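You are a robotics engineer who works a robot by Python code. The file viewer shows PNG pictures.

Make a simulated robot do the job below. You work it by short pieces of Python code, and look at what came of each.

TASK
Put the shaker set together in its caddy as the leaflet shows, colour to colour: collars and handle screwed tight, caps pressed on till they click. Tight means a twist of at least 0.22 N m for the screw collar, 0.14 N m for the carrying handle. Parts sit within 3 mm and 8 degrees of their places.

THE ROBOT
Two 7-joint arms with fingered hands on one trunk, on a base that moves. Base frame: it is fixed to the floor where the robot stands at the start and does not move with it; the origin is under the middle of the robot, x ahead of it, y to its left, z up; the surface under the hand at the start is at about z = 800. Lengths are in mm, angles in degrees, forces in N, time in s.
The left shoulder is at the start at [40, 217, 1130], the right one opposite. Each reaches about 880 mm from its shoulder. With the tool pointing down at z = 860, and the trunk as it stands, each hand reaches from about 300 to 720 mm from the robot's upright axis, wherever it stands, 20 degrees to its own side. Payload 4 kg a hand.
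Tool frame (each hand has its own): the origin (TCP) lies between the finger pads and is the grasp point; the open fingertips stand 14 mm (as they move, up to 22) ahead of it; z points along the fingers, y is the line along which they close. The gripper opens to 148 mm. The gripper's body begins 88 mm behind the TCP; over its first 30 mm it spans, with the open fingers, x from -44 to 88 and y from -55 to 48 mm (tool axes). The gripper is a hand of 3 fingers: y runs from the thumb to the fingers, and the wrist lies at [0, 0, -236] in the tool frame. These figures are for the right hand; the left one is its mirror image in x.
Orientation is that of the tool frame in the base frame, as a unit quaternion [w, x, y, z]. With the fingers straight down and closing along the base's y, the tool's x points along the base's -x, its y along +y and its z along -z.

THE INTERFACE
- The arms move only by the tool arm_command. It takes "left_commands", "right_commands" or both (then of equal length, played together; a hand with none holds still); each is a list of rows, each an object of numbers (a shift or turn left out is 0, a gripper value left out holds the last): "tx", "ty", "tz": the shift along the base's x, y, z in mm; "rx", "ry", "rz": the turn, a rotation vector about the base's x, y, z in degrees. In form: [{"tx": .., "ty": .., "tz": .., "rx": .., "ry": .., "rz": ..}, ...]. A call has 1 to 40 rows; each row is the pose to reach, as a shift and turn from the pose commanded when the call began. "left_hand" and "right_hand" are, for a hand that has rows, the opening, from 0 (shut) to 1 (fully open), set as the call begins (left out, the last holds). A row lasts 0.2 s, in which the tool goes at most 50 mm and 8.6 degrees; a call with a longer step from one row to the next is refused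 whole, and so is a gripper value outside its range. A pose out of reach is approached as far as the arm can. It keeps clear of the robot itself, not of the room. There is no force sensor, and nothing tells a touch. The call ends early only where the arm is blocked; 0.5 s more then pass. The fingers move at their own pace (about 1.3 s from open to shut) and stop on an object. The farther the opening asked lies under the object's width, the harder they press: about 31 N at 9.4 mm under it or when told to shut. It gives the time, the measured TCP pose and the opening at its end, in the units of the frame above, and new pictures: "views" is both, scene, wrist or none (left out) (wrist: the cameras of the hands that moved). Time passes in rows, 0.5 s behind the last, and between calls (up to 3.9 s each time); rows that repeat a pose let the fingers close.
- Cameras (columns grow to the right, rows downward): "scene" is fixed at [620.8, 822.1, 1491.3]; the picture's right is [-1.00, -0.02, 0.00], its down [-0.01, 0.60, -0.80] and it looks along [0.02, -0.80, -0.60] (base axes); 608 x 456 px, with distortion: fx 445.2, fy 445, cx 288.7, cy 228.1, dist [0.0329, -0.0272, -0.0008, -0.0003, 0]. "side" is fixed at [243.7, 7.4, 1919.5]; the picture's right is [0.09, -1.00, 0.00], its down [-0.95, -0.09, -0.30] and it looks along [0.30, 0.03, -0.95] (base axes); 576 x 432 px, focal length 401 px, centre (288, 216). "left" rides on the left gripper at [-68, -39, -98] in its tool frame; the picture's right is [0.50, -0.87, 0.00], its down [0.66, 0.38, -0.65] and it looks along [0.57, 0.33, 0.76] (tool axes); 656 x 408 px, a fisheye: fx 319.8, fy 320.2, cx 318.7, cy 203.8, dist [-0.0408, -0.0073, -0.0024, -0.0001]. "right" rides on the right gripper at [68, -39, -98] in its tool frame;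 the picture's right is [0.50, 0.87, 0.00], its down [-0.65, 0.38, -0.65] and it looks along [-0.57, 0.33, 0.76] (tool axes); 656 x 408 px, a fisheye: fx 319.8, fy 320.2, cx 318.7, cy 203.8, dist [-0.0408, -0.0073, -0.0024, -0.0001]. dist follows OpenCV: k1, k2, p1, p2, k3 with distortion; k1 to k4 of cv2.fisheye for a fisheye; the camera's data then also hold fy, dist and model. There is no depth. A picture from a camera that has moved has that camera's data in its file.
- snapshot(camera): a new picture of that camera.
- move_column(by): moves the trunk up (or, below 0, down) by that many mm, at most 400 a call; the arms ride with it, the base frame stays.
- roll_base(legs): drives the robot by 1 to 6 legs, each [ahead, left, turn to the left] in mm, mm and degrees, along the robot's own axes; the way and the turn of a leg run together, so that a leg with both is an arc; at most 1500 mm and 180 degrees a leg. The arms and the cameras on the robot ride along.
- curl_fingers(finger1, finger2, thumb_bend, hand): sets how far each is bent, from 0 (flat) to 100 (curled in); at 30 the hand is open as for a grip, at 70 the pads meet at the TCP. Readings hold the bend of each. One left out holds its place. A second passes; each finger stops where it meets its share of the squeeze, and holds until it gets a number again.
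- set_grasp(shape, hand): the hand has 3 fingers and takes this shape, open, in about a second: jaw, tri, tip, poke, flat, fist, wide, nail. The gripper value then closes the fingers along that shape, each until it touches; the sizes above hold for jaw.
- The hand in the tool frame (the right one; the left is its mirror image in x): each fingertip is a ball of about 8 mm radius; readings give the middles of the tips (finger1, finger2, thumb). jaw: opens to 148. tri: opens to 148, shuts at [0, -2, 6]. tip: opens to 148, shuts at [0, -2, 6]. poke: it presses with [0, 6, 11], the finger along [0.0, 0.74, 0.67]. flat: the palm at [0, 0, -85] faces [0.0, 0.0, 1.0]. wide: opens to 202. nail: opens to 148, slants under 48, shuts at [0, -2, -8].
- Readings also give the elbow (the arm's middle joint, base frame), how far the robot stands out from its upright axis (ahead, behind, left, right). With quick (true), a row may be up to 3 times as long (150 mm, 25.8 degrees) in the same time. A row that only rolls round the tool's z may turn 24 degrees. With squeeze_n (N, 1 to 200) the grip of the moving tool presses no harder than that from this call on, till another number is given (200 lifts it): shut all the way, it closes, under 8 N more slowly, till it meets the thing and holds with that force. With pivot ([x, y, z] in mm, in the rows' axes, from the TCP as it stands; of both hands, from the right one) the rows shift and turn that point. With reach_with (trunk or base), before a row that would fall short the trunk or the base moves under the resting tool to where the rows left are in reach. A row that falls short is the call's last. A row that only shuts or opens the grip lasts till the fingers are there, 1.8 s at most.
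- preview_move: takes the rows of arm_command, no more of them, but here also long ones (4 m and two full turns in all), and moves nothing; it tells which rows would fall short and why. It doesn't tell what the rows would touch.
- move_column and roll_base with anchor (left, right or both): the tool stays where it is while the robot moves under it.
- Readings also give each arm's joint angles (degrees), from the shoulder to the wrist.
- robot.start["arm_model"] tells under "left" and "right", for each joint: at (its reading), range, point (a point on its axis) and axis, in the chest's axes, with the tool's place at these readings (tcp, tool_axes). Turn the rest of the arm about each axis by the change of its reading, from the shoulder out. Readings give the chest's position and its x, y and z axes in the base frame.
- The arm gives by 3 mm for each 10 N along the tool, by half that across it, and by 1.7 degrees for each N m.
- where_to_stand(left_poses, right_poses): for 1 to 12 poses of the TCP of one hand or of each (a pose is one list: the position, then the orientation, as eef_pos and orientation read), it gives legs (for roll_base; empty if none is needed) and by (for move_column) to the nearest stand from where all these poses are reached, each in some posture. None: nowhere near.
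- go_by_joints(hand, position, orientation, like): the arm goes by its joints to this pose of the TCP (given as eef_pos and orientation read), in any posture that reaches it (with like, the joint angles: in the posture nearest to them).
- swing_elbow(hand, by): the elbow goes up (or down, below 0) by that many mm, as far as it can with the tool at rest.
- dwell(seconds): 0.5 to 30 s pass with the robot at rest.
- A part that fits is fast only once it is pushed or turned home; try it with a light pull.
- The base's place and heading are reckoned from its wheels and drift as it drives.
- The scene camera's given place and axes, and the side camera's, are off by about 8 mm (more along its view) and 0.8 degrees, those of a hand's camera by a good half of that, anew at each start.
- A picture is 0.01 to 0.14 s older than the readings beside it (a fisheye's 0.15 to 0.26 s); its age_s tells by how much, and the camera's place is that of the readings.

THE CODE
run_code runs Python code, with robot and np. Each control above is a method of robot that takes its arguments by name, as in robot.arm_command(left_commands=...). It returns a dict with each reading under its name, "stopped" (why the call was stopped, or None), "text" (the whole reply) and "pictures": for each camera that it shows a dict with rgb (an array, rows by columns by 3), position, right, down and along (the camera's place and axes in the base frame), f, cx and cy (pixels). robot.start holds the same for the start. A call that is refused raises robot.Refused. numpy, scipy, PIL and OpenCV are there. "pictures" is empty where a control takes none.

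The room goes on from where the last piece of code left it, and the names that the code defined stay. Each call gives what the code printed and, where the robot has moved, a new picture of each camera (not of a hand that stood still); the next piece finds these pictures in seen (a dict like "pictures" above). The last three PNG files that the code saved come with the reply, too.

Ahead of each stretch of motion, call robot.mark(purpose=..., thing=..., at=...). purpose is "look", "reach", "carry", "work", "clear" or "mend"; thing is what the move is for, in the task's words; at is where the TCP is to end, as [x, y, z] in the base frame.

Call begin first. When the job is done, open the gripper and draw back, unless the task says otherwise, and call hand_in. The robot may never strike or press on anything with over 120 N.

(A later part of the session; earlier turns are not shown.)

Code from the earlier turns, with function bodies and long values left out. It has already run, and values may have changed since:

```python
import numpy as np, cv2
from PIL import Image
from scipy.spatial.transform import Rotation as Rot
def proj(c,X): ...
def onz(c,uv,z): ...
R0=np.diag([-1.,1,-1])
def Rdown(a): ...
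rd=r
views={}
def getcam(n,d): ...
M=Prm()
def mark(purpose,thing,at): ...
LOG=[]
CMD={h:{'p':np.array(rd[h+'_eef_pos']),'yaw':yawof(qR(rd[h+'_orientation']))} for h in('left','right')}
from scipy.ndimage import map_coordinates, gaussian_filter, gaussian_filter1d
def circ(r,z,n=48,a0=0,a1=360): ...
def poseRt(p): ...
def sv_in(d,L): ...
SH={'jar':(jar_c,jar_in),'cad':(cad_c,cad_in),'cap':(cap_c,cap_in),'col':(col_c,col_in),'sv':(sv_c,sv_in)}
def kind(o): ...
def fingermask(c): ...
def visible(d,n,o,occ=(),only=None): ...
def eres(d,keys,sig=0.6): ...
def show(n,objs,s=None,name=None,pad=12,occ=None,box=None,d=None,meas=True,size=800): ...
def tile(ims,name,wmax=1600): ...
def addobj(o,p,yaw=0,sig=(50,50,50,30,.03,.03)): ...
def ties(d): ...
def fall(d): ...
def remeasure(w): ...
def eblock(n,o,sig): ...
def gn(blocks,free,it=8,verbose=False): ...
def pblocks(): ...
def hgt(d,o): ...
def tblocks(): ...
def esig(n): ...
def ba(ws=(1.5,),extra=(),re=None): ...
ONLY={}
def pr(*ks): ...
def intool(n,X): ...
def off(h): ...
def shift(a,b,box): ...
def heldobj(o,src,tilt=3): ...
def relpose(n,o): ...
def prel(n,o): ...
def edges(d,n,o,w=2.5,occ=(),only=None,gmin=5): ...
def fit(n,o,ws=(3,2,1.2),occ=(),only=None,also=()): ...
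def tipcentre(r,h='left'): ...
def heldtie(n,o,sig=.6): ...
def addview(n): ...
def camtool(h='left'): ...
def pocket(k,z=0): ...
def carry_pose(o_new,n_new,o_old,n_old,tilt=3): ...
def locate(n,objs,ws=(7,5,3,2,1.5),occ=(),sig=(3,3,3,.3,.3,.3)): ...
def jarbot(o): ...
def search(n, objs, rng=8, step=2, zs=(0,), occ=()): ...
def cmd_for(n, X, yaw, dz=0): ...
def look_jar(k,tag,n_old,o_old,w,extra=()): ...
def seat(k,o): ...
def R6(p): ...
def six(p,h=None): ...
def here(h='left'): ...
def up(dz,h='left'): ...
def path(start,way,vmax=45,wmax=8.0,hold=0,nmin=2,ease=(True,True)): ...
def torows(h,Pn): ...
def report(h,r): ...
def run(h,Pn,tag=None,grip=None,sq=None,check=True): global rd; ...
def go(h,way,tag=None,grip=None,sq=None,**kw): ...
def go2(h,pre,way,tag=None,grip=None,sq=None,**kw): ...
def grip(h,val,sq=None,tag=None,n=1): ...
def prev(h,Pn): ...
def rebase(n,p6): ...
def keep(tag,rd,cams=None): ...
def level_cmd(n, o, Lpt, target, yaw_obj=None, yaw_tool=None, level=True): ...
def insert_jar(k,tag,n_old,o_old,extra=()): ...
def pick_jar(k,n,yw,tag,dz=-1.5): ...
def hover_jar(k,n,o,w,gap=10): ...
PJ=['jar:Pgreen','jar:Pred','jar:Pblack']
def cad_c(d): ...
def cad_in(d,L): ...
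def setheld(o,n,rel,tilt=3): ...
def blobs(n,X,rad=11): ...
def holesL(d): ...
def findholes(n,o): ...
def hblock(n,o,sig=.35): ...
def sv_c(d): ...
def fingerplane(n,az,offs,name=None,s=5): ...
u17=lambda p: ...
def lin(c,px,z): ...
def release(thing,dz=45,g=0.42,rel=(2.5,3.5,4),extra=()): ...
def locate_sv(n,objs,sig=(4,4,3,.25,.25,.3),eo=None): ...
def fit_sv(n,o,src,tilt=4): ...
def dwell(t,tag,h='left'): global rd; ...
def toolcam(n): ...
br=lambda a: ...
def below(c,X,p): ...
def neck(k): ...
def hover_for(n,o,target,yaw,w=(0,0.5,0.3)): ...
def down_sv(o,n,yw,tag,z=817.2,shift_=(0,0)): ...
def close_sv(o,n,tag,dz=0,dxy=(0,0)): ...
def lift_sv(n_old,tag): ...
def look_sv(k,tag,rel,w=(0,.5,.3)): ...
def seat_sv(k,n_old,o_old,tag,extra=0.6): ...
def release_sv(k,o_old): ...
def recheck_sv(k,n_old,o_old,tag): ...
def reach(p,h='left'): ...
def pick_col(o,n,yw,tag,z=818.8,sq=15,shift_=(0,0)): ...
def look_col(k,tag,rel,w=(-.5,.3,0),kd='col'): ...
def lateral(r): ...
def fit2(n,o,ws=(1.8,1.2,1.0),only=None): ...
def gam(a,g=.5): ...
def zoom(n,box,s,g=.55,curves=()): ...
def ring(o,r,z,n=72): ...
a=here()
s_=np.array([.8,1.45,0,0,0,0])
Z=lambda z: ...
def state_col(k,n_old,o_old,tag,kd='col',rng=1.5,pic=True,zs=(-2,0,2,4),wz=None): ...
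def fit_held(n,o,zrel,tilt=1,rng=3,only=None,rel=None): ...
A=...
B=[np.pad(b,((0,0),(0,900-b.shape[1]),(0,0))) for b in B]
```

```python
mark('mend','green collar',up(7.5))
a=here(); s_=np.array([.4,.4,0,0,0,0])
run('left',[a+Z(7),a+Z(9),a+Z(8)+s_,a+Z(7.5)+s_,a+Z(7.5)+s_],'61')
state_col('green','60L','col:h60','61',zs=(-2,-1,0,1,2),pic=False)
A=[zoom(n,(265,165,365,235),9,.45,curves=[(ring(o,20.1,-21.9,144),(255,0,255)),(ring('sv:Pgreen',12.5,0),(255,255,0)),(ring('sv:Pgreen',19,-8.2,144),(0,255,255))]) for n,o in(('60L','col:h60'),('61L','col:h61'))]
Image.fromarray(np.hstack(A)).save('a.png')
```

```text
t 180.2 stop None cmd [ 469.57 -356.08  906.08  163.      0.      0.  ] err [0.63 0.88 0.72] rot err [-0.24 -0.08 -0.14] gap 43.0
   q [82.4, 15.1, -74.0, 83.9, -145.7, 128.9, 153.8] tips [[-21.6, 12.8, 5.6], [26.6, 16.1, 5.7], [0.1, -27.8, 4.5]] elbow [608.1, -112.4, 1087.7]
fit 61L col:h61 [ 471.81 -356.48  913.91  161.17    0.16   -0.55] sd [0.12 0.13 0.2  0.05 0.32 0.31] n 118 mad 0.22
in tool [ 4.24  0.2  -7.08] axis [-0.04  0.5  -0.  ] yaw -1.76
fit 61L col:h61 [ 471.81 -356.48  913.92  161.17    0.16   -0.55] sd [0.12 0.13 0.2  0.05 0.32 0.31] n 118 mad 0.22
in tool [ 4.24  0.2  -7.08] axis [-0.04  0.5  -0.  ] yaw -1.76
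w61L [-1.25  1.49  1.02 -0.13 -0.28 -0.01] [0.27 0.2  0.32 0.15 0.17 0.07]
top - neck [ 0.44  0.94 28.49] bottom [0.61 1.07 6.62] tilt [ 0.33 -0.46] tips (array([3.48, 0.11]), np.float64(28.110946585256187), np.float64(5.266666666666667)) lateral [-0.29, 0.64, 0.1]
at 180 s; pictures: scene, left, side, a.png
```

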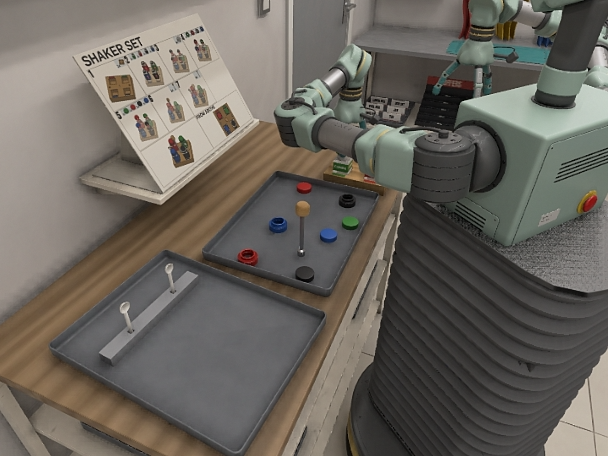

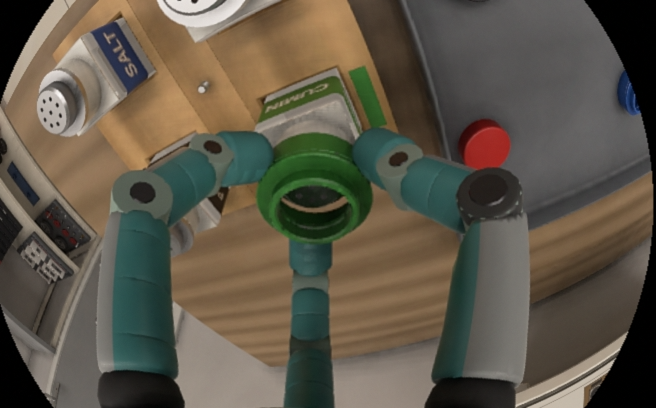

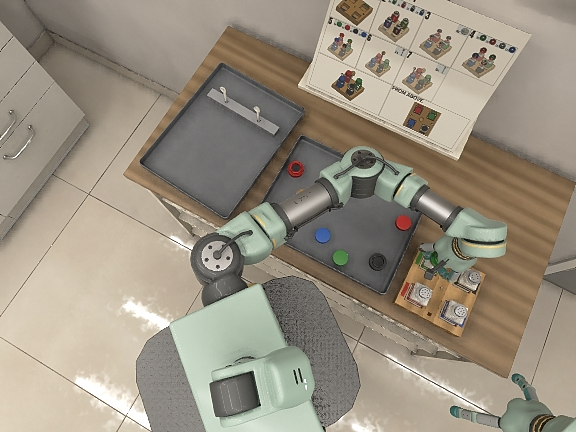

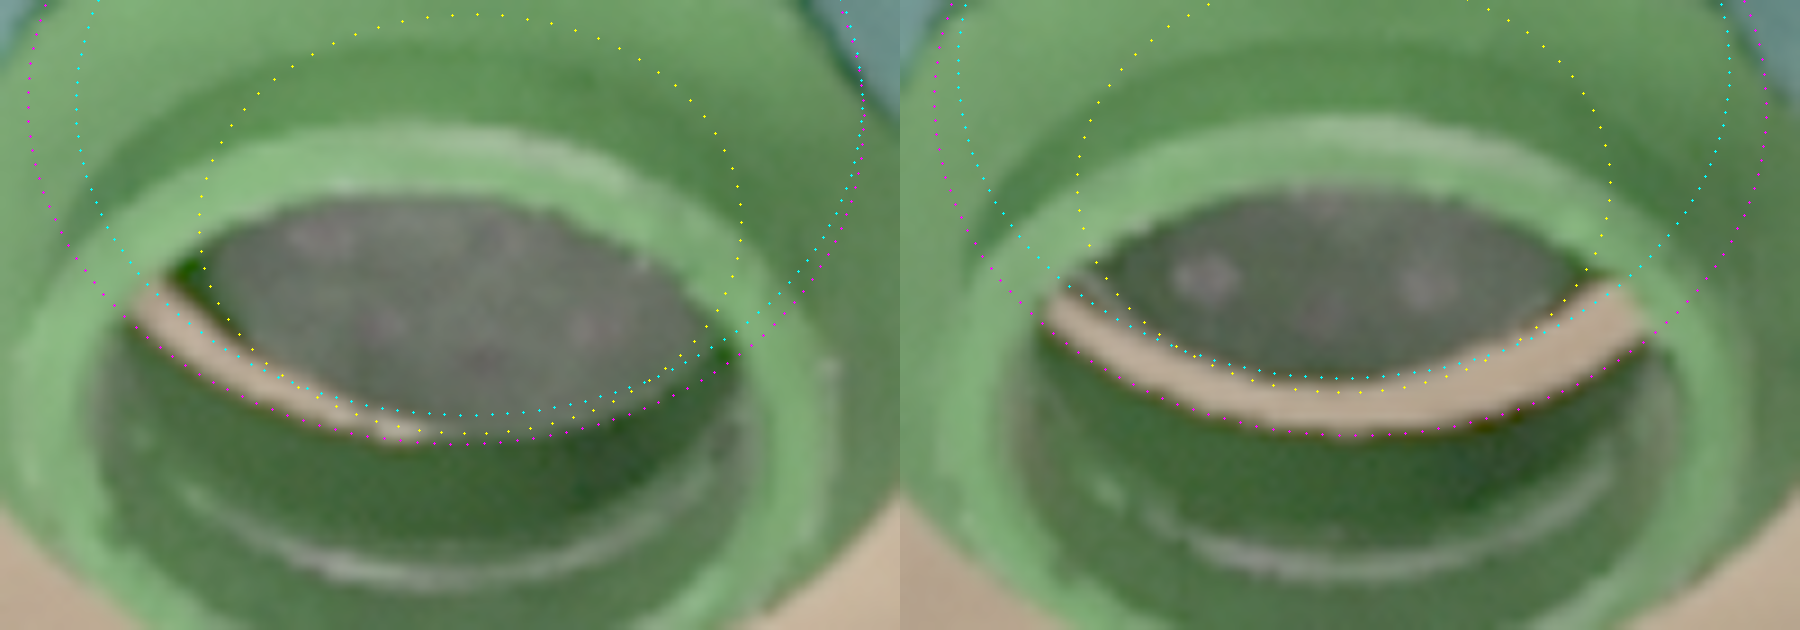

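```python
mark('carry','green collar',up(-9))
a=here(); s_=np.array([-.3,-.55,0,0,0,0])
run('left',[a+Z(-1)+s_,a+Z(-4)+s_,a+Z(-7)+s_,a+Z(-9)+s_,a+Z(-9)+s_],'62')
state_col('green','61L','col:h61','62',zs=(-2,-1,0,1,2))
```

```text
t 181.5 stop None cmd [ 469.27 -356.63  897.08  163.      0.      0.  ] err [0.43 1.53 6.82] rot err [-0.34  0.05 -0.14] gap 42.8
   q [81.9, 15.0, -73.9, 83.4, -145.8, 128.3, 153.7] tips [[-20.2, 13.5, 4.8], [27.5, 15.1, 4.8], [0.1, -27.8, 4.5]] elbow [608.6, -116.3, 1087.1]
fit 62L col:h62 [ 473.38 -356.07  911.72  161.23   -0.97    2.22] sd [0.12 0.14 0.21 0.05 0.33 0.32] n 117 mad 0.28
in tool [ 5.44 -0.66 -7.79] axis [ 2.14 -1.53 -0.  ] yaw -1.78
fit 62L col:h62 [ 473.38 -356.07  911.73  161.23   -0.99    2.23] sd [0.12 0.14 0.21 0.05 0.33 0.32] n 116 mad 0.26
in tool [ 5.44 -0.67 -7.8 ] axis [ 2.14 -1.55 -0.  ] yaw -1.78
w62L [-1.11  1.88  6.24 -0.37 -0.22 -0.06] [0.25 0.19 0.32 0.15 0.17 0.07]
top - neck [ 1.67  1.28 25.44] bottom [0.8  0.81 3.6 ] tilt [-1.23  2.29] tips (array([ 4.14, -0.18]), np.float64(27.915832506771252), np.float64(4.7)) lateral [-1.59, -0.67, 0.1]
at 181 s; pictures: scene, left, side, a.png
```

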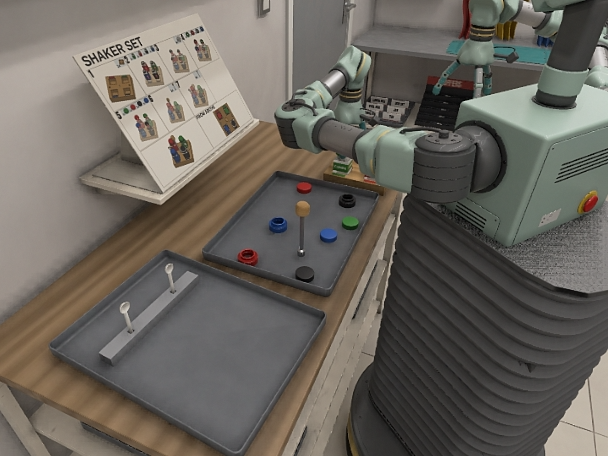

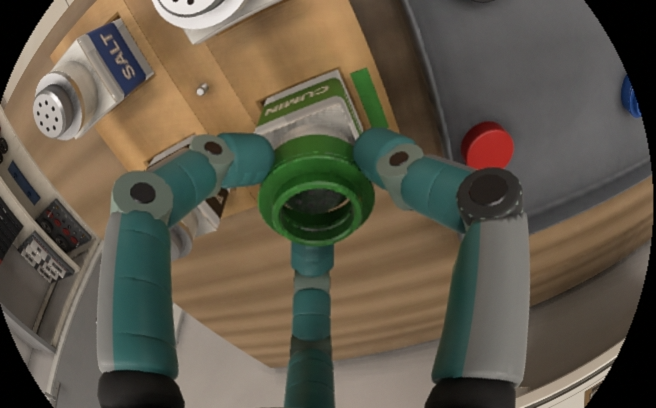

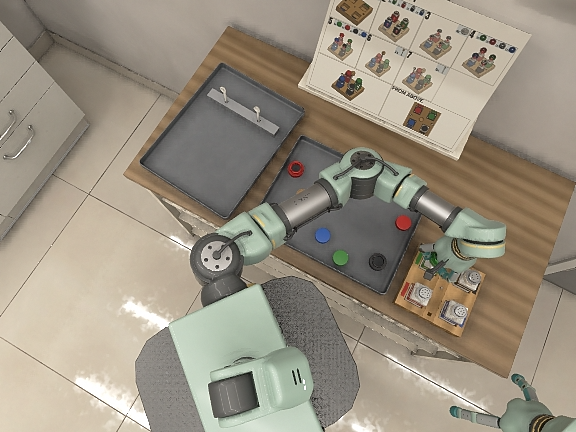

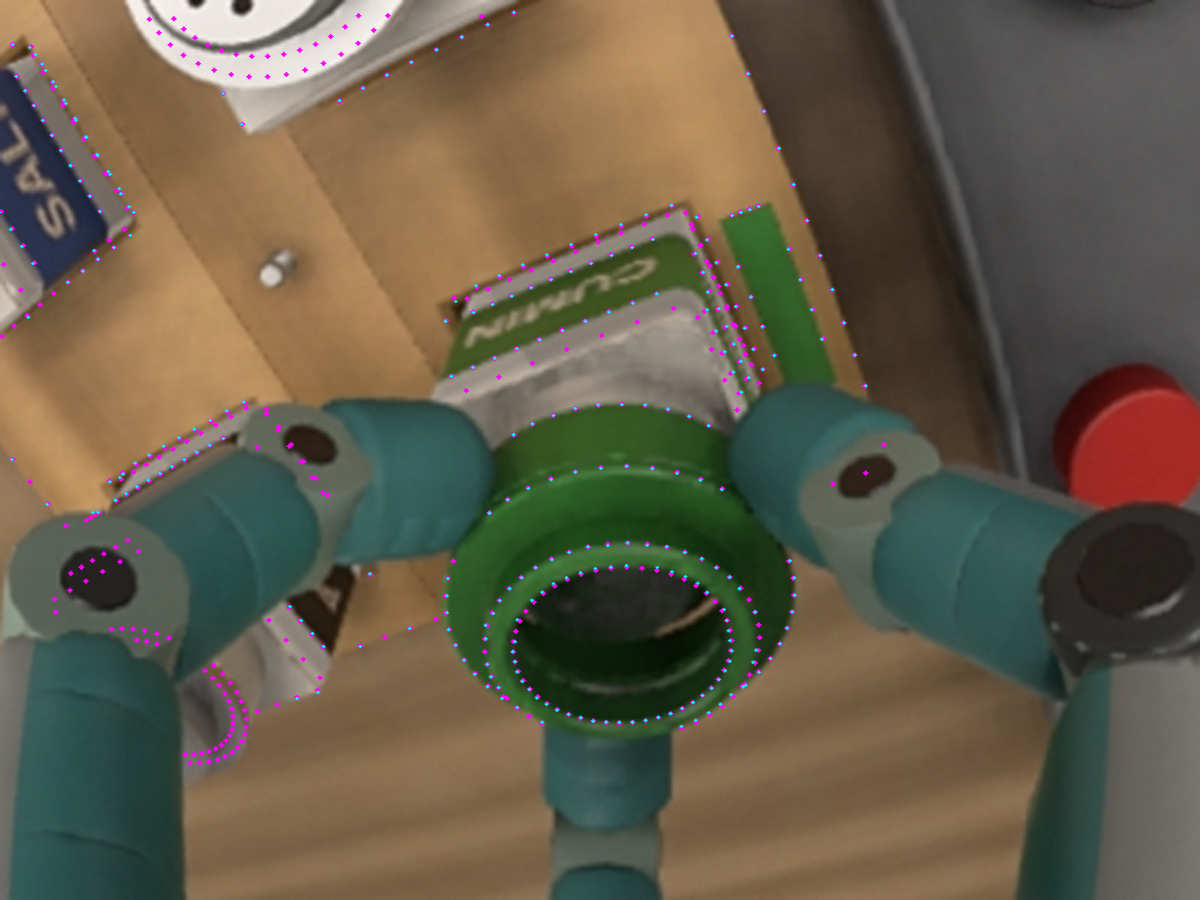

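```python
A=[zoom(n,(265,165,365,235),9,.45,curves=[(ring(o,20.1,-21.9,144),(255,0,255)),(ring('sv:Pgreen',12.5,0),(255,255,0)),(ring('sv:Pgreen',19,-8.2,144),(0,255,255))]) for n,o in(('59L','col:h59'),('60L','col:h60'),('61L','col:h61'),('62L','col:h62'))]
Image.fromarray(np.vstack([np.hstack(A[:2]),np.hstack(A[2:])])).save('a.png')
for m in('60L','61L','62L'):
    print(m,[shift(views['59L']['rgb'],views[m]['rgb'],box)[0].round(2) for box in[(262,88,345,122),(352,60,395,125),(185,70,225,105)]])
```

```text
60L [array([-1.15,  0.11], dtype=float32), array([-1.9 ,  0.08], dtype=float32), array([-1.65,  0.55], dtype=float32)]
61L [array([-3.45, -1.7 ], dtype=float32), array([-4.94, -1.14], dtype=float32), array([-1.96, -0.89], dtype=float32)]
62L [array([-3.55,  1.17], dtype=float32), array([-3.1 ,  1.09], dtype=float32), array([-3.24,  1.33], dtype=float32)]
at 181 s; pictures: a.png
```

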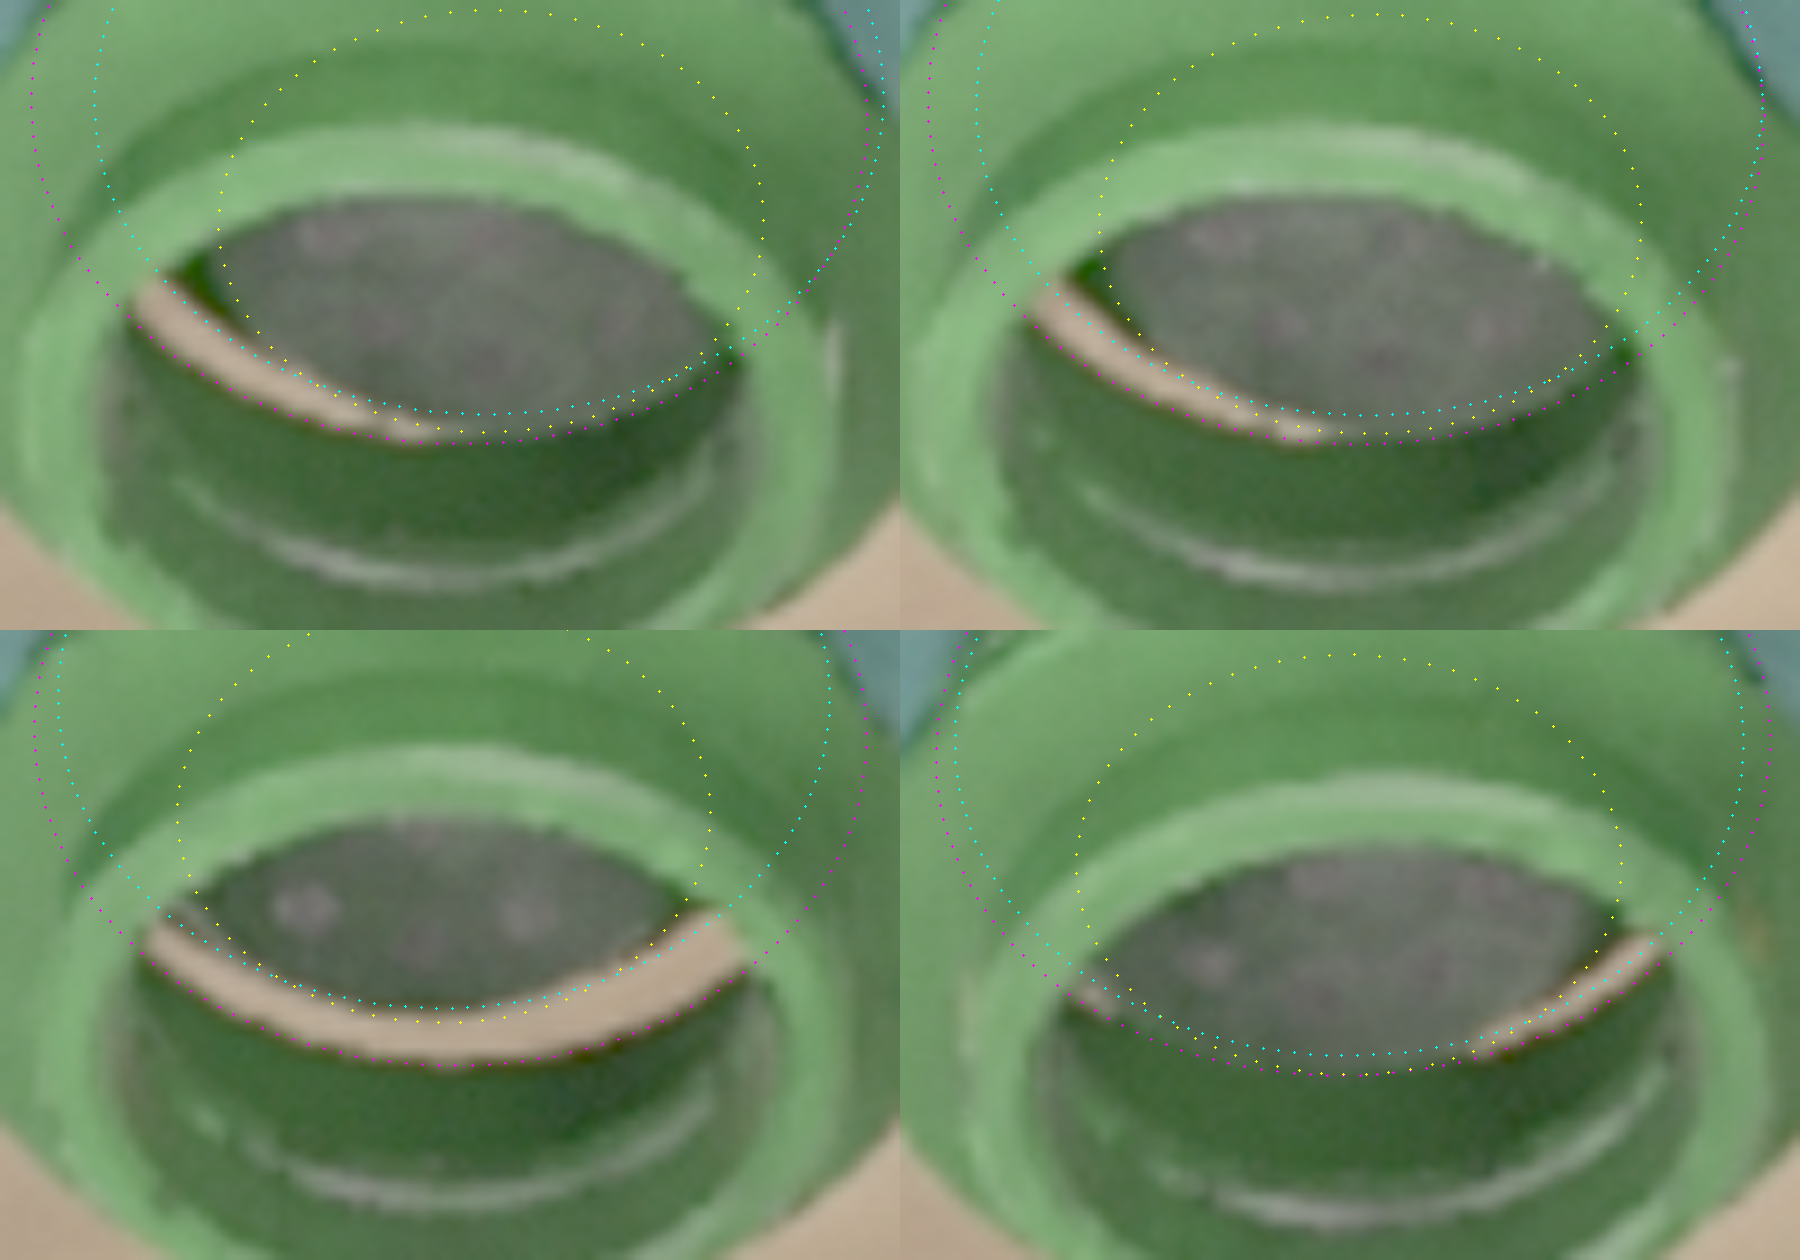

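```python
mark('carry','green collar',up(-1))
D=lambda az,r,z=0:np.array([r*np.cos(np.radians(az)),r*np.sin(np.radians(az)),z,0,0,0.])
a=here()
run('left',[a+D(215,1.2,2),a+D(215,2.4,2),a+D(215,3.3,1.5),a+D(215,3.3,1),a+D(215,1.2,0),a+D(215,1.2,0)],'63')
state_col('green','62L','col:h62','63',zs=(-2,-1,0,1,2),rng=2)
```

```text
t 182.9 stop None cmd [ 468.29 -357.31  897.08  163.      0.      0.  ] err [1.11 1.91 6.62] rot err [-0.23  0.03 -0.02] gap 43.4
   q [82.0, 14.8, -74.1, 83.3, -145.8, 128.4, 153.8] tips [[-20.2, 13.5, 4.8], [27.5, 15.1, 4.8], [0.1, -27.8, 4.5]] elbow [608.6, -116.3, 1087.1]
fit 63L col:h63 [ 473.06 -356.26  911.9   161.14   -1.57    3.54] sd [0.13 0.14 0.21 0.05 0.32 0.3 ] n 113 mad 0.21
in tool [ 5.92 -0.9  -8.17] axis [ 3.24 -2.24 -0.  ] yaw -1.85
fit 63L col:h63 [ 473.06 -356.26  911.9   161.14   -1.57    3.54] sd [0.13 0.14 0.21 0.05 0.32 0.3 ] n 113 mad 0.21
in tool [ 5.92 -0.9  -8.17] axis [ 3.24 -2.24 -0.  ] yaw -1.85
w63L [-0.37  1.93  5.67 -0.23 -0.27  0.08] [0.25 0.18 0.31 0.15 0.16 0.07]
top - neck [ 1.95  0.72 25.25] bottom [0.63 0.17 3.42] tilt [-1.43  3.48] tips (array([ 4.14, -0.18]), np.float64(27.915832506771252), np.float64(4.7)) lateral [-1.59, -0.67, 0.1]
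at 183 s; pictures: scene, side, a.png
```

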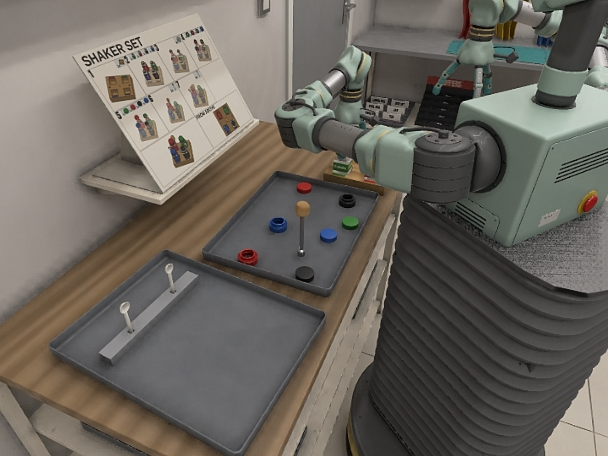

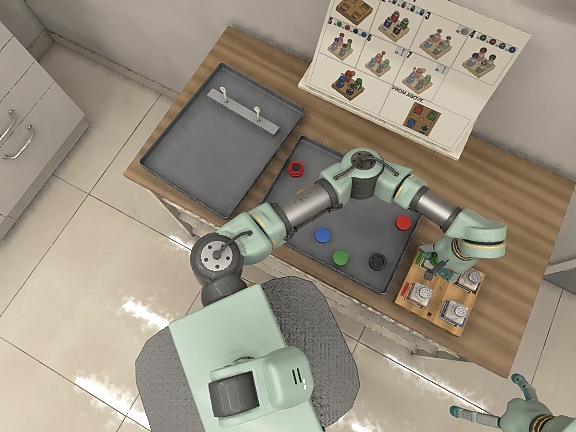

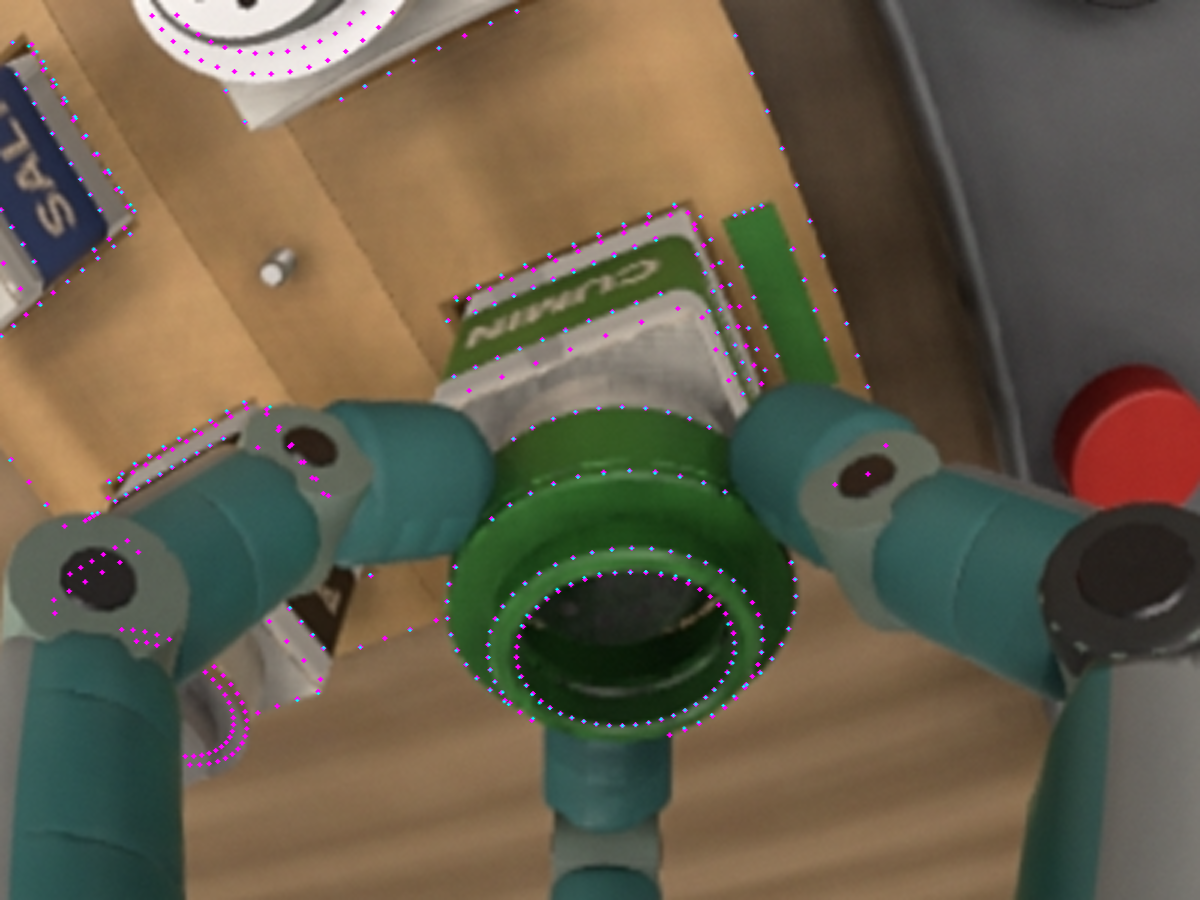

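```python
from scipy.optimize import least_squares
def borefit(n,o,sv,zfix=None,plot=True):
    # render classes (background / sieve) inside the bore and fit the sieve's place to the bright gap
    c=getcam(n,M.v); im=views[n]['rgb'].astype(float); R,t=poseRt(M.v[o])
    p=proj(c,ring(o,13.9,0)); x0,y0=np.floor(p.min(0)).astype(int); x1,y1=np.ceil(p.max(0)).astype(int)
    yy,xx=np.mgrid[y0:y1,x0:x1]; P_=np.c_[xx.ravel(),yy.ravel()].astype(float)
    X=np.array([onz(c,q,800.) for q in P_]); d=X-c['position']; d/=np.linalg.norm(d,axis=1)[:,None]; C=np.array(c['position'])
    def rad(R,t,z):
        dl=d@R; cl=(C-t)@R; s=(z-cl[2])/dl[:,2]; return np.hypot(cl[0]+s*dl[:,0],cl[1]+s*dl[:,1])
    m=rad(R,t,0)<12.6; red=im[yy,xx,0].ravel()
    S=lambda v:1/(1+np.exp(-v/.22))
    def model(q):
        ts=np.array([q[0],q[1],q[2]]); I=np.eye(3)
        dome=S(12.5-rad(I,ts,0)); fl=S(19.05-rad(I,ts,-8.2)); sk=S(q[3]-rad(R,t,-21.9))
        bg=(1-dome)*(1-fl)*sk
        return bg*q[4]+dome*q[5]+(1-dome-bg)*q[6]
    s0=M.v[sv][:3].copy()
    if zfix is not None: s0[2]=zfix
    f=lambda q:np.r_[((model(q)-red)[m])/8,(q[2]-s0[2])/(.3 if zfix is None else .02),(q[3]-20.0)/.1]
    r=least_squares(f,np.r_[s0,20,130,35,15],loss='soft_l1'); q=r.x
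    off=(t+R@[0,0,-21.9])-(q[:3]-[0,0,8.2])
    print(n,'sieve-neck',(q[:3]-neck('green')).round(2),'r',q[3].round(2),'collar bottom - flange',off.round(2),'|%.2f| az %.0f'%(np.hypot(*off[:2]),np.degrees(np.arctan2(off[1],off[0]))),q[4:].round(0))
    im2=np.hstack([np.where(m,red,0).reshape(yy.shape),np.where(m,model(q),0).reshape(yy.shape)])
    return off,cv2.resize(gam(np.clip(im2*1.5,0,255),.6),None,fx=7,fy=7,interpolation=cv2.INTER_NEAREST)
I_=[]
for tg in('59','60','61','62','63'):
    for zf in(None,896.2,897.8): off_,i_=borefit(tg+'L','col:h'+tg,'sv:Pgreen',zf)
    I_.append(i_[:250,:1000])
W_=min(i.shape[1] for i in I_); Image.fromarray(np.vstack([i[:,:W_] for i in I_])).save('a.png')
```

```text
59L sieve-neck [-0.64  2.94 14.18] r 19.56 collar bottom - flange [-0.19 -3.74 -2.06] |3.74| az -93 [124.  34.  18.]
59L sieve-neck [ 1.7   0.28 10.49] r 19.56 collar bottom - flange [-2.53 -1.08  1.64] |2.75| az -157 [124.  34.  18.]
59L sieve-neck [ 0.68  1.43 12.09] r 19.56 collar bottom - flange [-1.51 -2.23  0.04] |2.69| az -124 [124.  34.  18.]
60L sieve-neck [ 0.88  2.21 12.61] r 19.63 collar bottom - flange [-1.43 -2.13 -0.14] |2.57| az -124 [123.  37.  20.]
60L sieve-neck [ 2.23  0.65 10.49] r 19.63 collar bottom - flange [-2.78 -0.57  1.98] |2.84| az -168 [123.  37.  20.]
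60L sieve-neck [ 1.21  1.83 12.09] r 19.63 collar bottom - flange [-1.76 -1.75  0.38] |2.48| az -135 [123.  37.  20.]
61L sieve-neck [-0.53  0.56 11.56] r 19.62 collar bottom - flange [1.15 0.51 3.23] |1.26| az 24 [121.  28.  18.]
61L sieve-neck [ 0.13 -0.19 10.49] r 19.62 collar bottom - flange [0.48 1.25 4.3 ] |1.34| az 69 [121.  28.  18.]
61L sieve-neck [-0.86  0.92 12.09] r 19.62 collar bottom - flange [1.47 0.15 2.7 ] |1.48| az 6 [121.  28.  18.]
62L sieve-neck [-0.51 -0.43 11.39] r 19.52 collar bottom - flange [1.31 1.24 0.37] |1.81| az 43 [113.  32.  17.]
62L sieve-neck [ 0.1  -1.07 10.49] r 19.53 collar bottom - flange [0.7  1.88 1.28] |2.01| az 70 [113.  32.  17.]
62L sieve-neck [-0.98  0.06 12.09] r 19.53 collar bottom - flange [ 1.78  0.76 -0.32] |1.94| az 23 [113.  32.  17.]
63L sieve-neck [-0.57 -0.32 11.42] r 19.33 collar bottom - flange [1.19 0.49 0.18] |1.29| az 23 [95. 33. 17.]
63L sieve-neck [ 2.33  3.53 10.49] r 19.94 collar bottom - flange [-1.71 -3.36  1.11] |3.77| az -117 [24. 36. 17.]
63L sieve-neck [-1.02  0.16 12.09] r 19.33 collar bottom - flange [ 1.65  0.02 -0.49] |1.65| az 1 [95. 33. 17.]
at 183 s; pictures: a.png
```

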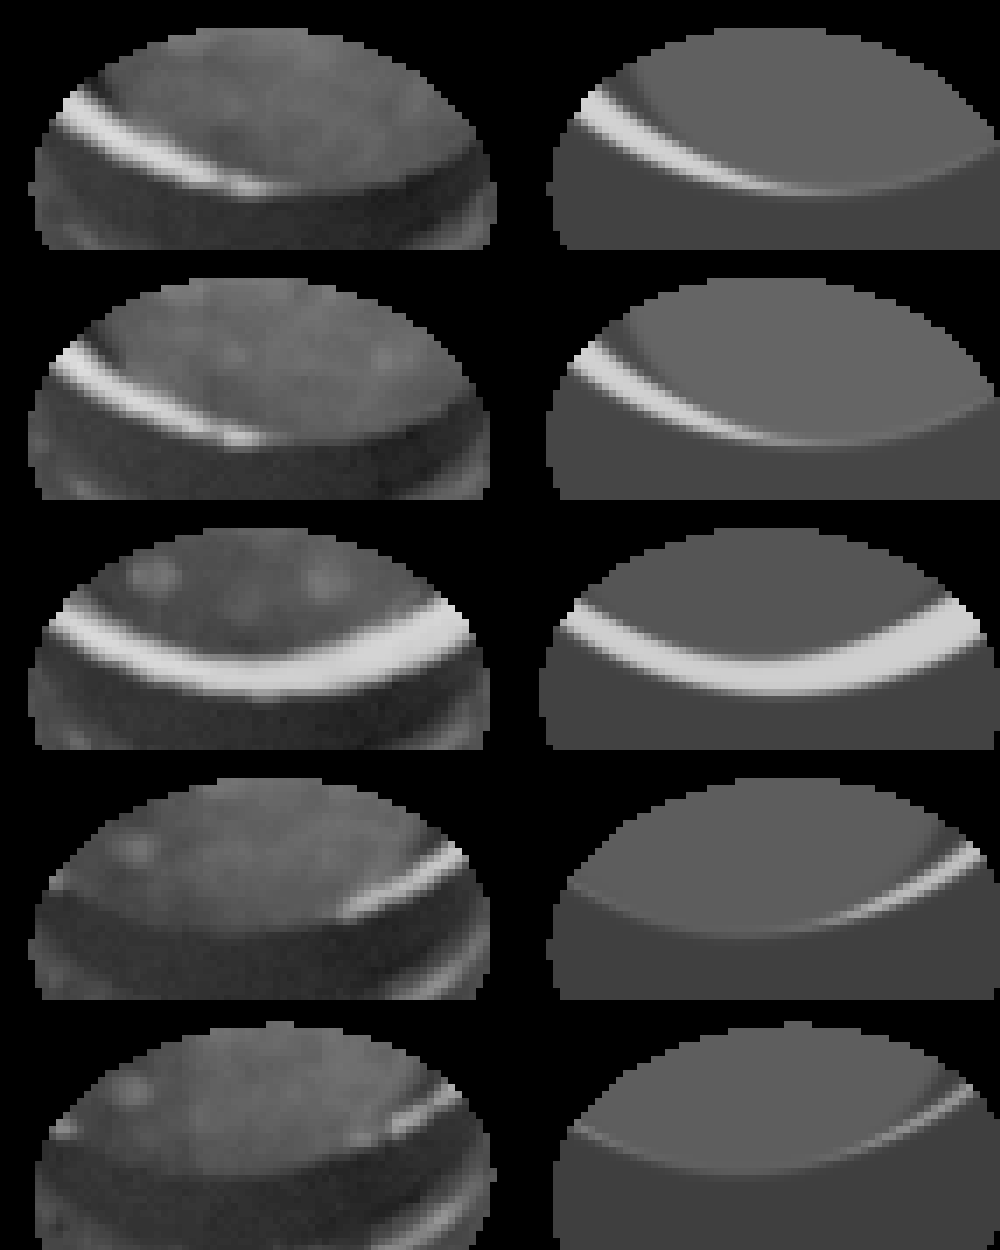

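```python
def tipped(a,lever,az,ang,dxyz):
    # pose a, turned by ang (side az goes down) about the point TCP+lever, then shifted
    v=ang*np.array([np.cos(np.radians(az+90)),np.sin(np.radians(az+90)),0]); Q=Rot.from_rotvec(np.radians(v)).as_matrix()
    b=a.copy(); b[:3]+=lever-Q@lever; b[4:]+=v[:2]; return b+dxyz
R,t=poseRt(M.v['col:h63']); a=here(); tcp=a[:3]+M.v['w63L'][:3]
lever=t+R@[0,0,-21.9]+D(202,7)[:3]-tcp; print(lever)
mark('carry','green collar',up(-2))
rows=[tipped(a,lever,22,2.5,D(202,.5,3)),tipped(a,lever,22,4.5,D(202,1.5,5)),tipped(a,lever,22,4.5,D(202,2.6,5.2)),tipped(a,lever,22,4.5,D(202,2.6,4.8)),
      tipped(a,lever,22,4,D(202,2.6,2.5)),tipped(a,lever,22,2,D(202,2.2,.8)),tipped(a,lever,22,0,D(202,1.0,0)),tipped(a,lever,22,0,D(202,1.0,0))]
run('left',rows,'64')
state_col('green','63L','col:h63','64',zs=(-2,-1,0,1,2),rng=2.5)
```

```text
[ -1.94  -4.   -13.65]
t 184.9 stop None cmd [ 467.36 -357.69  897.08  163.      0.      0.  ] err [ 0.34 -0.21 -0.48] rot err [0.   0.   0.09] gap 43.4
   q [81.6, 14.6, -74.3, 83.2, -145.9, 128.0, 154.1] tips [[-20.9, 13.1, 5.4], [27.0, 15.9, 5.2], [0.1, -27.8, 4.5]] elbow [604.8, -115.9, 1082.7]
fit 64L col:h64 [ 470.88 -356.71  904.39  161.17   -1.      0.6 ] sd [0.13 0.14 0.21 0.05 0.32 0.33] n 107 mad 0.24
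in tool [ 4.04 -0.2  -7.77] axis [ 0.61 -0.99 -0.  ] yaw -1.91
fit 64L col:h64 [ 470.88 -356.72  904.39  161.17   -1.      0.59] sd [0.13 0.14 0.21 0.05 0.32 0.33] n 107 mad 0.24
in tool [ 4.05 -0.2  -7.76] axis [ 0.6  -0.98 -0.  ] yaw -1.91
w64L [-0.09  1.44  0.7  -0.08 -0.06 -0.02] [0.23 0.2  0.3  0.16 0.16 0.08]
top - neck [-0.65 -0.3  19.84] bottom [-0.96 -0.63 -2.03] tilt [-0.85  0.81] tips (array([ 3.9 , -0.01]), np.float64(28.049659668480217), np.float64(5.033333333333334)) lateral [-0.89, 0.27, 0.1]
at 185 s; pictures: scene, left, side, a.png
```

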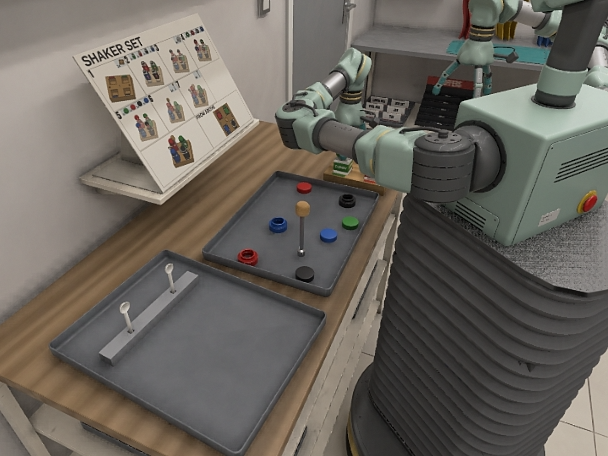

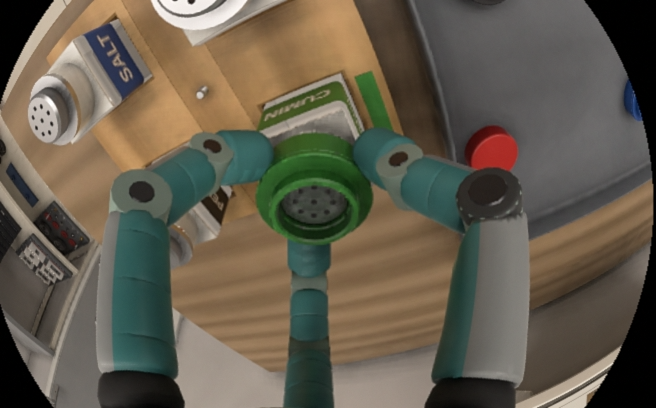

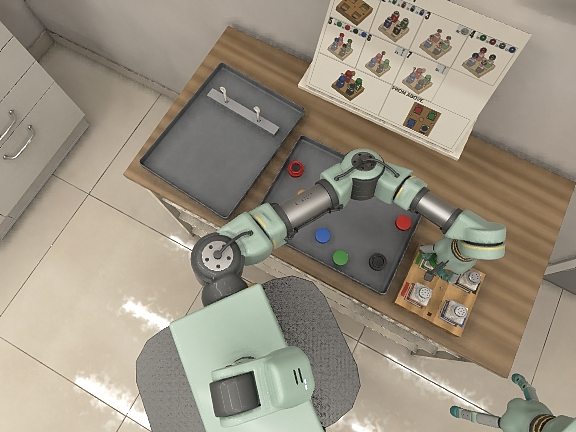

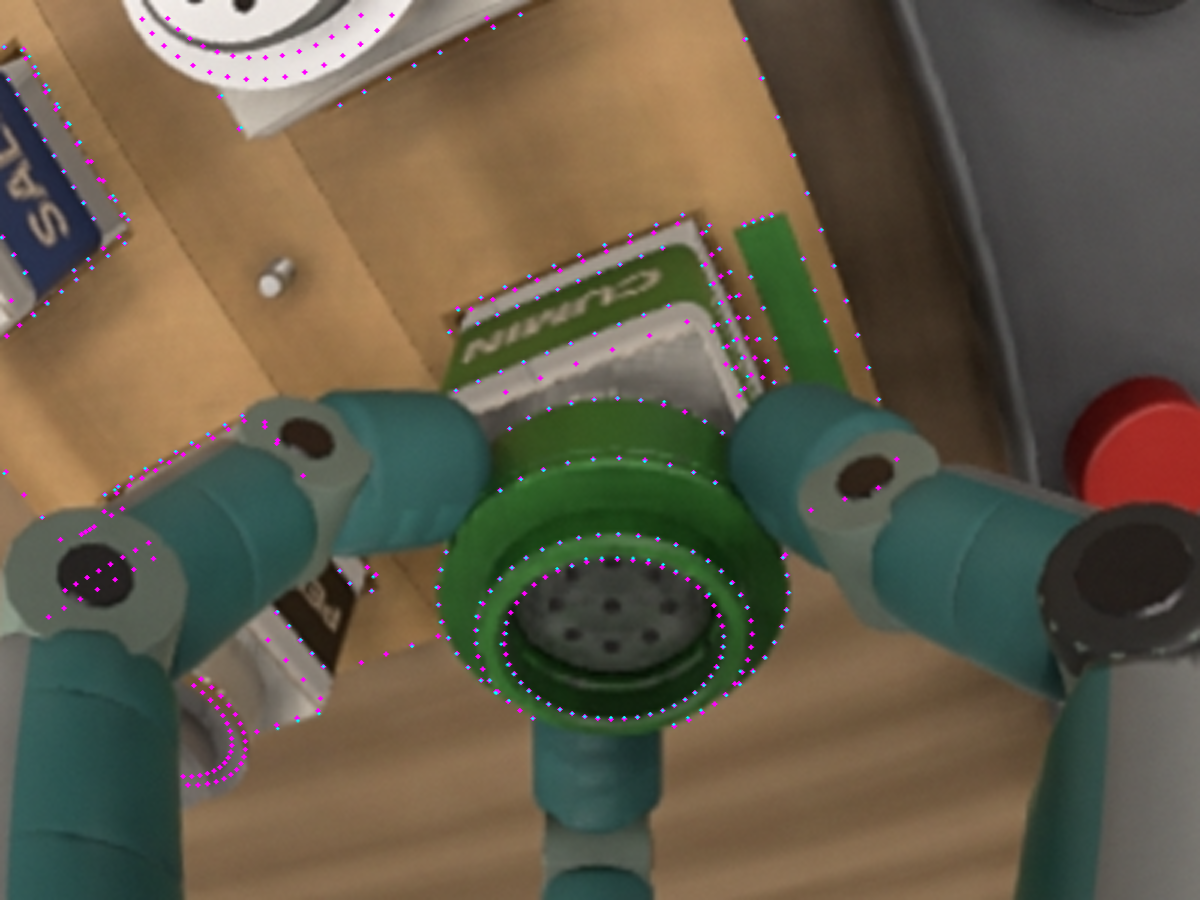

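```python
a=here(); s_=np.array([.6,.3,0,0,0,0])
run('left',[a+s_+Z(-3),a+s_+Z(-6),a+s_+Z(-6)],'65')
state_col('green','64L','col:h64','65',zs=(-2,-1,0,1,2),rng=1.5)
```

```text
t 185.6 stop None cmd [ 467.96 -357.39  891.08  163.      0.      0.  ] err [0.04 2.09 4.92] rot err [-0.11  0.02 -0.02] gap 43.0
   q [81.3, 14.7, -74.2, 83.4, -146.0, 127.7, 154.2] tips [[-21.3, 12.1, 6.1], [27.0, 15.9, 5.2], [0.3, -27.0, 4.6]] elbow [604.2, -116.5, 1079.8]
fit 65L col:h65 [ 471.5  -357.12  903.81  161.07   -0.28   -0.28] sd [0.11 0.13 0.2  0.05 0.33 0.32] n 107 mad 0.20
in tool [ 3.81  0.06 -7.8 ] axis [-0.27 -0.12 -0.  ] yaw -1.91
fit 65L col:h65 [ 471.5  -357.12  903.81  161.07   -0.28   -0.28] sd [0.11 0.13 0.2  0.05 0.33 0.32] n 107 mad 0.20
in tool [ 3.81  0.06 -7.8 ] axis [-0.27 -0.12 -0.  ] yaw -1.91
w65L [-0.35  1.91  4.94 -0.14 -0.09 -0.02] [0.23 0.19 0.31 0.17 0.16 0.08]
top - neck [-0.62  0.3  18.11] bottom [-0.5   0.17 -3.75] tilt [-0.34 -0.3 ] tips (array([3.91, 0.51]), np.float64(27.747191945921333), np.float64(5.3)) lateral [0.17, 0.27, 0.3]
at 186 s; pictures: scene, side, a.png
```

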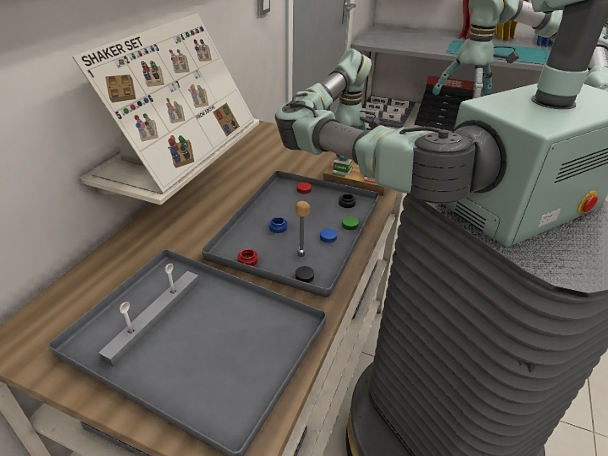

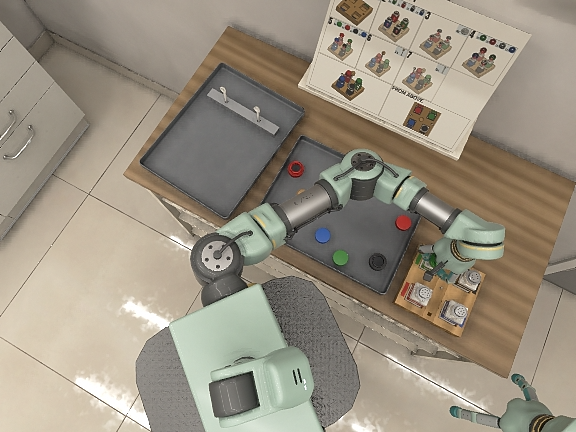

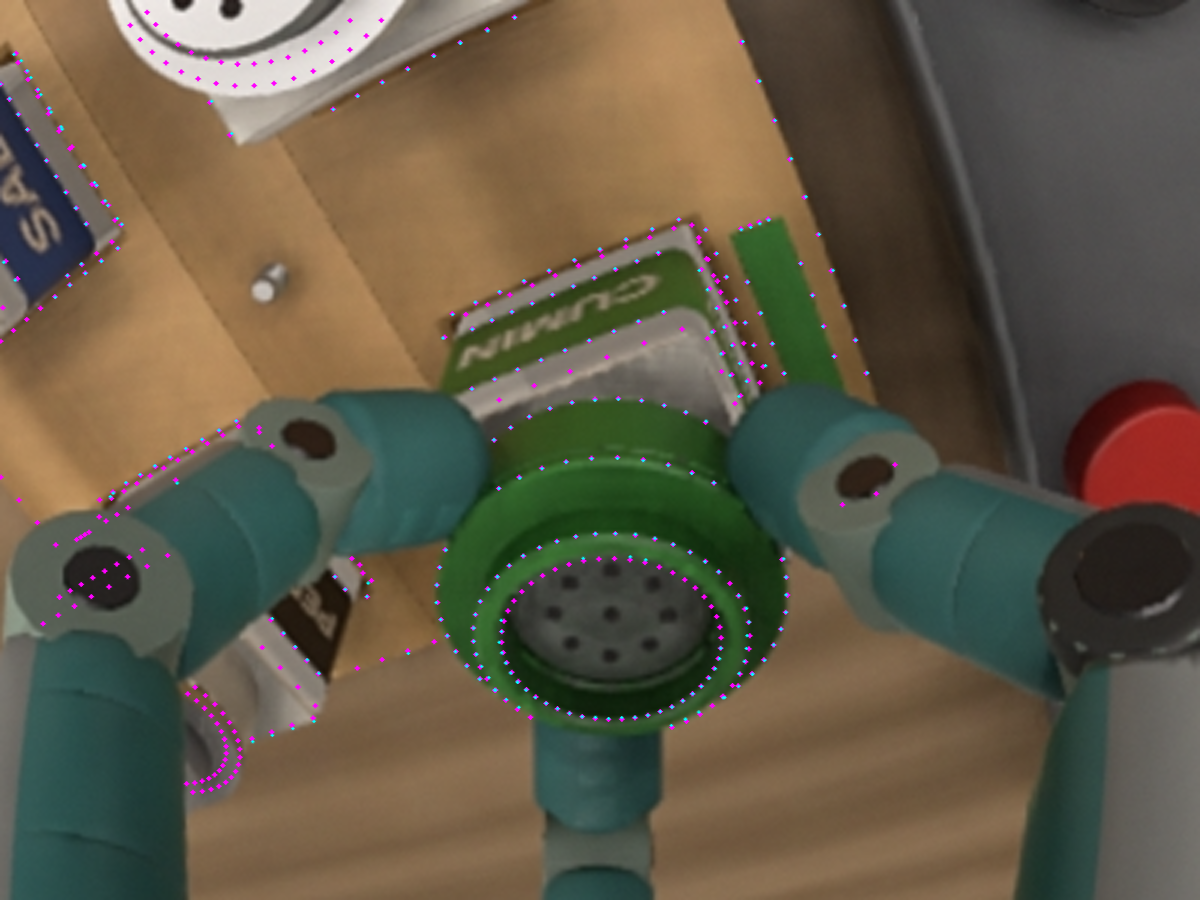

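```python
def runq(h,Pn,tag=None,grip=None,sq=None,quick=False,check=True):
    global rd
    Pn=np.array([six(p) for p in Pn]); rows=torows(h,Pn)
    if check:
        t=robot.preview_move(**{h+'_commands':rows})['text']; assert t.startswith('every row'),t
    a={h+'_commands':rows}
    if grip is not None: a[h+'_hand']=float(grip)
    if sq is not None: a['squeeze_n']=sq
    if quick: a['quick']=True
    if tag: a['views']='wrist'
    r=robot.arm_command(**a); rd=r
    CMD[h]={'p':Pn[-1,:3].copy(),'yaw':float(Pn[-1,3]),'tilt':Pn[-1,4:].copy()}
    report(h,r); LOG.append((dict(CMD[h]),{k:v for k,v in r.items() if k not in('pictures','text')}))
    if tag: keep(tag,r,r['pictures'])
    if r['stopped']: print(r['text']); raise RuntimeError('stopped')
    return r
def turnrows(ctr,ecc,steps,dz):
    a=here(); ang=np.cumsum(steps); out=[]
    for q in ang:
        yw=a[3]-q; e=Rdown(yw)@np.r_[ecc,0]; out.append([ctr[0]-e[0],ctr[1]-e[1],a[2]+dz*q/ang[-1],yw,0,0])
    return out
def turn(ctr,ecc,steps,dz,tag,hold=1,sq=None):
    rows=turnrows(ctr,ecc,steps,dz); rows+=[rows[-1]]*hold
    try: return runq('left',rows,tag,sq=sq)
    except robot.Refused as e:
        print('refused:',e); return runq('left',rows,tag,sq=sq,quick=True)
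ecc=np.array([3.9,.2]); ctr=here()[:2]+(Rdown(163)@np.r_[ecc,0])[:2]+[.3,-.2]
mark('work','green collar',up(-3))
turn(ctr,ecc,[6,12]+[18]*8+[12,6],0,'66')
state_col('green','65L','col:h65','66',zs=(-2,-1,0,1,2),rng=1.5)
```

```text
t 188.6 stop None cmd [ 475.6  -360.25  891.08  -17.      0.      0.  ] err [0.4  0.65 3.22] rot err [-0.1   0.13  0.32] gap 42.9
   q [95.4, 15.9, -98.1, 82.0, -115.3, 100.9, -12.1] tips [[-21.3, 12.4, 5.2], [27.0, 15.9, 5.2], [0.3, -27.0, 4.6]] elbow [614.3, -108.0, 1158.5]
fit 66L col:h66 [ 471.38 -357.31  903.08  -18.92    0.03   -0.21] sd [0.14 0.14 0.22 0.05 0.37 0.38] n 90 mad 0.24
in tool [ 3.98 -0.16 -8.79] axis [ 0.06 -0.2  -0.  ] yaw -1.9
fit 66L col:h66 [ 471.38 -357.31  903.08  -18.92    0.03   -0.21] sd [0.14 0.14 0.22 0.05 0.37 0.38] n 90 mad 0.24
in tool [ 3.98 -0.16 -8.79] axis [ 0.06 -0.2  -0.  ] yaw -1.9
w66L [-0.4   1.32  2.63  0.07 -0.09  0.72] [0.13 0.18 0.23 0.13 0.12 0.06]
top - neck [-0.53 -1.05 16.78] bottom [-0.45 -0.95 -5.09] tilt [ 0.24 -0.2 ] tips (array([3.83, 0.56]), np.float64(27.784492888358457), np.float64(5.0)) lateral [-0.09, 0.27, 0.3]
at 189 s; pictures: scene, left, side, a.png
```

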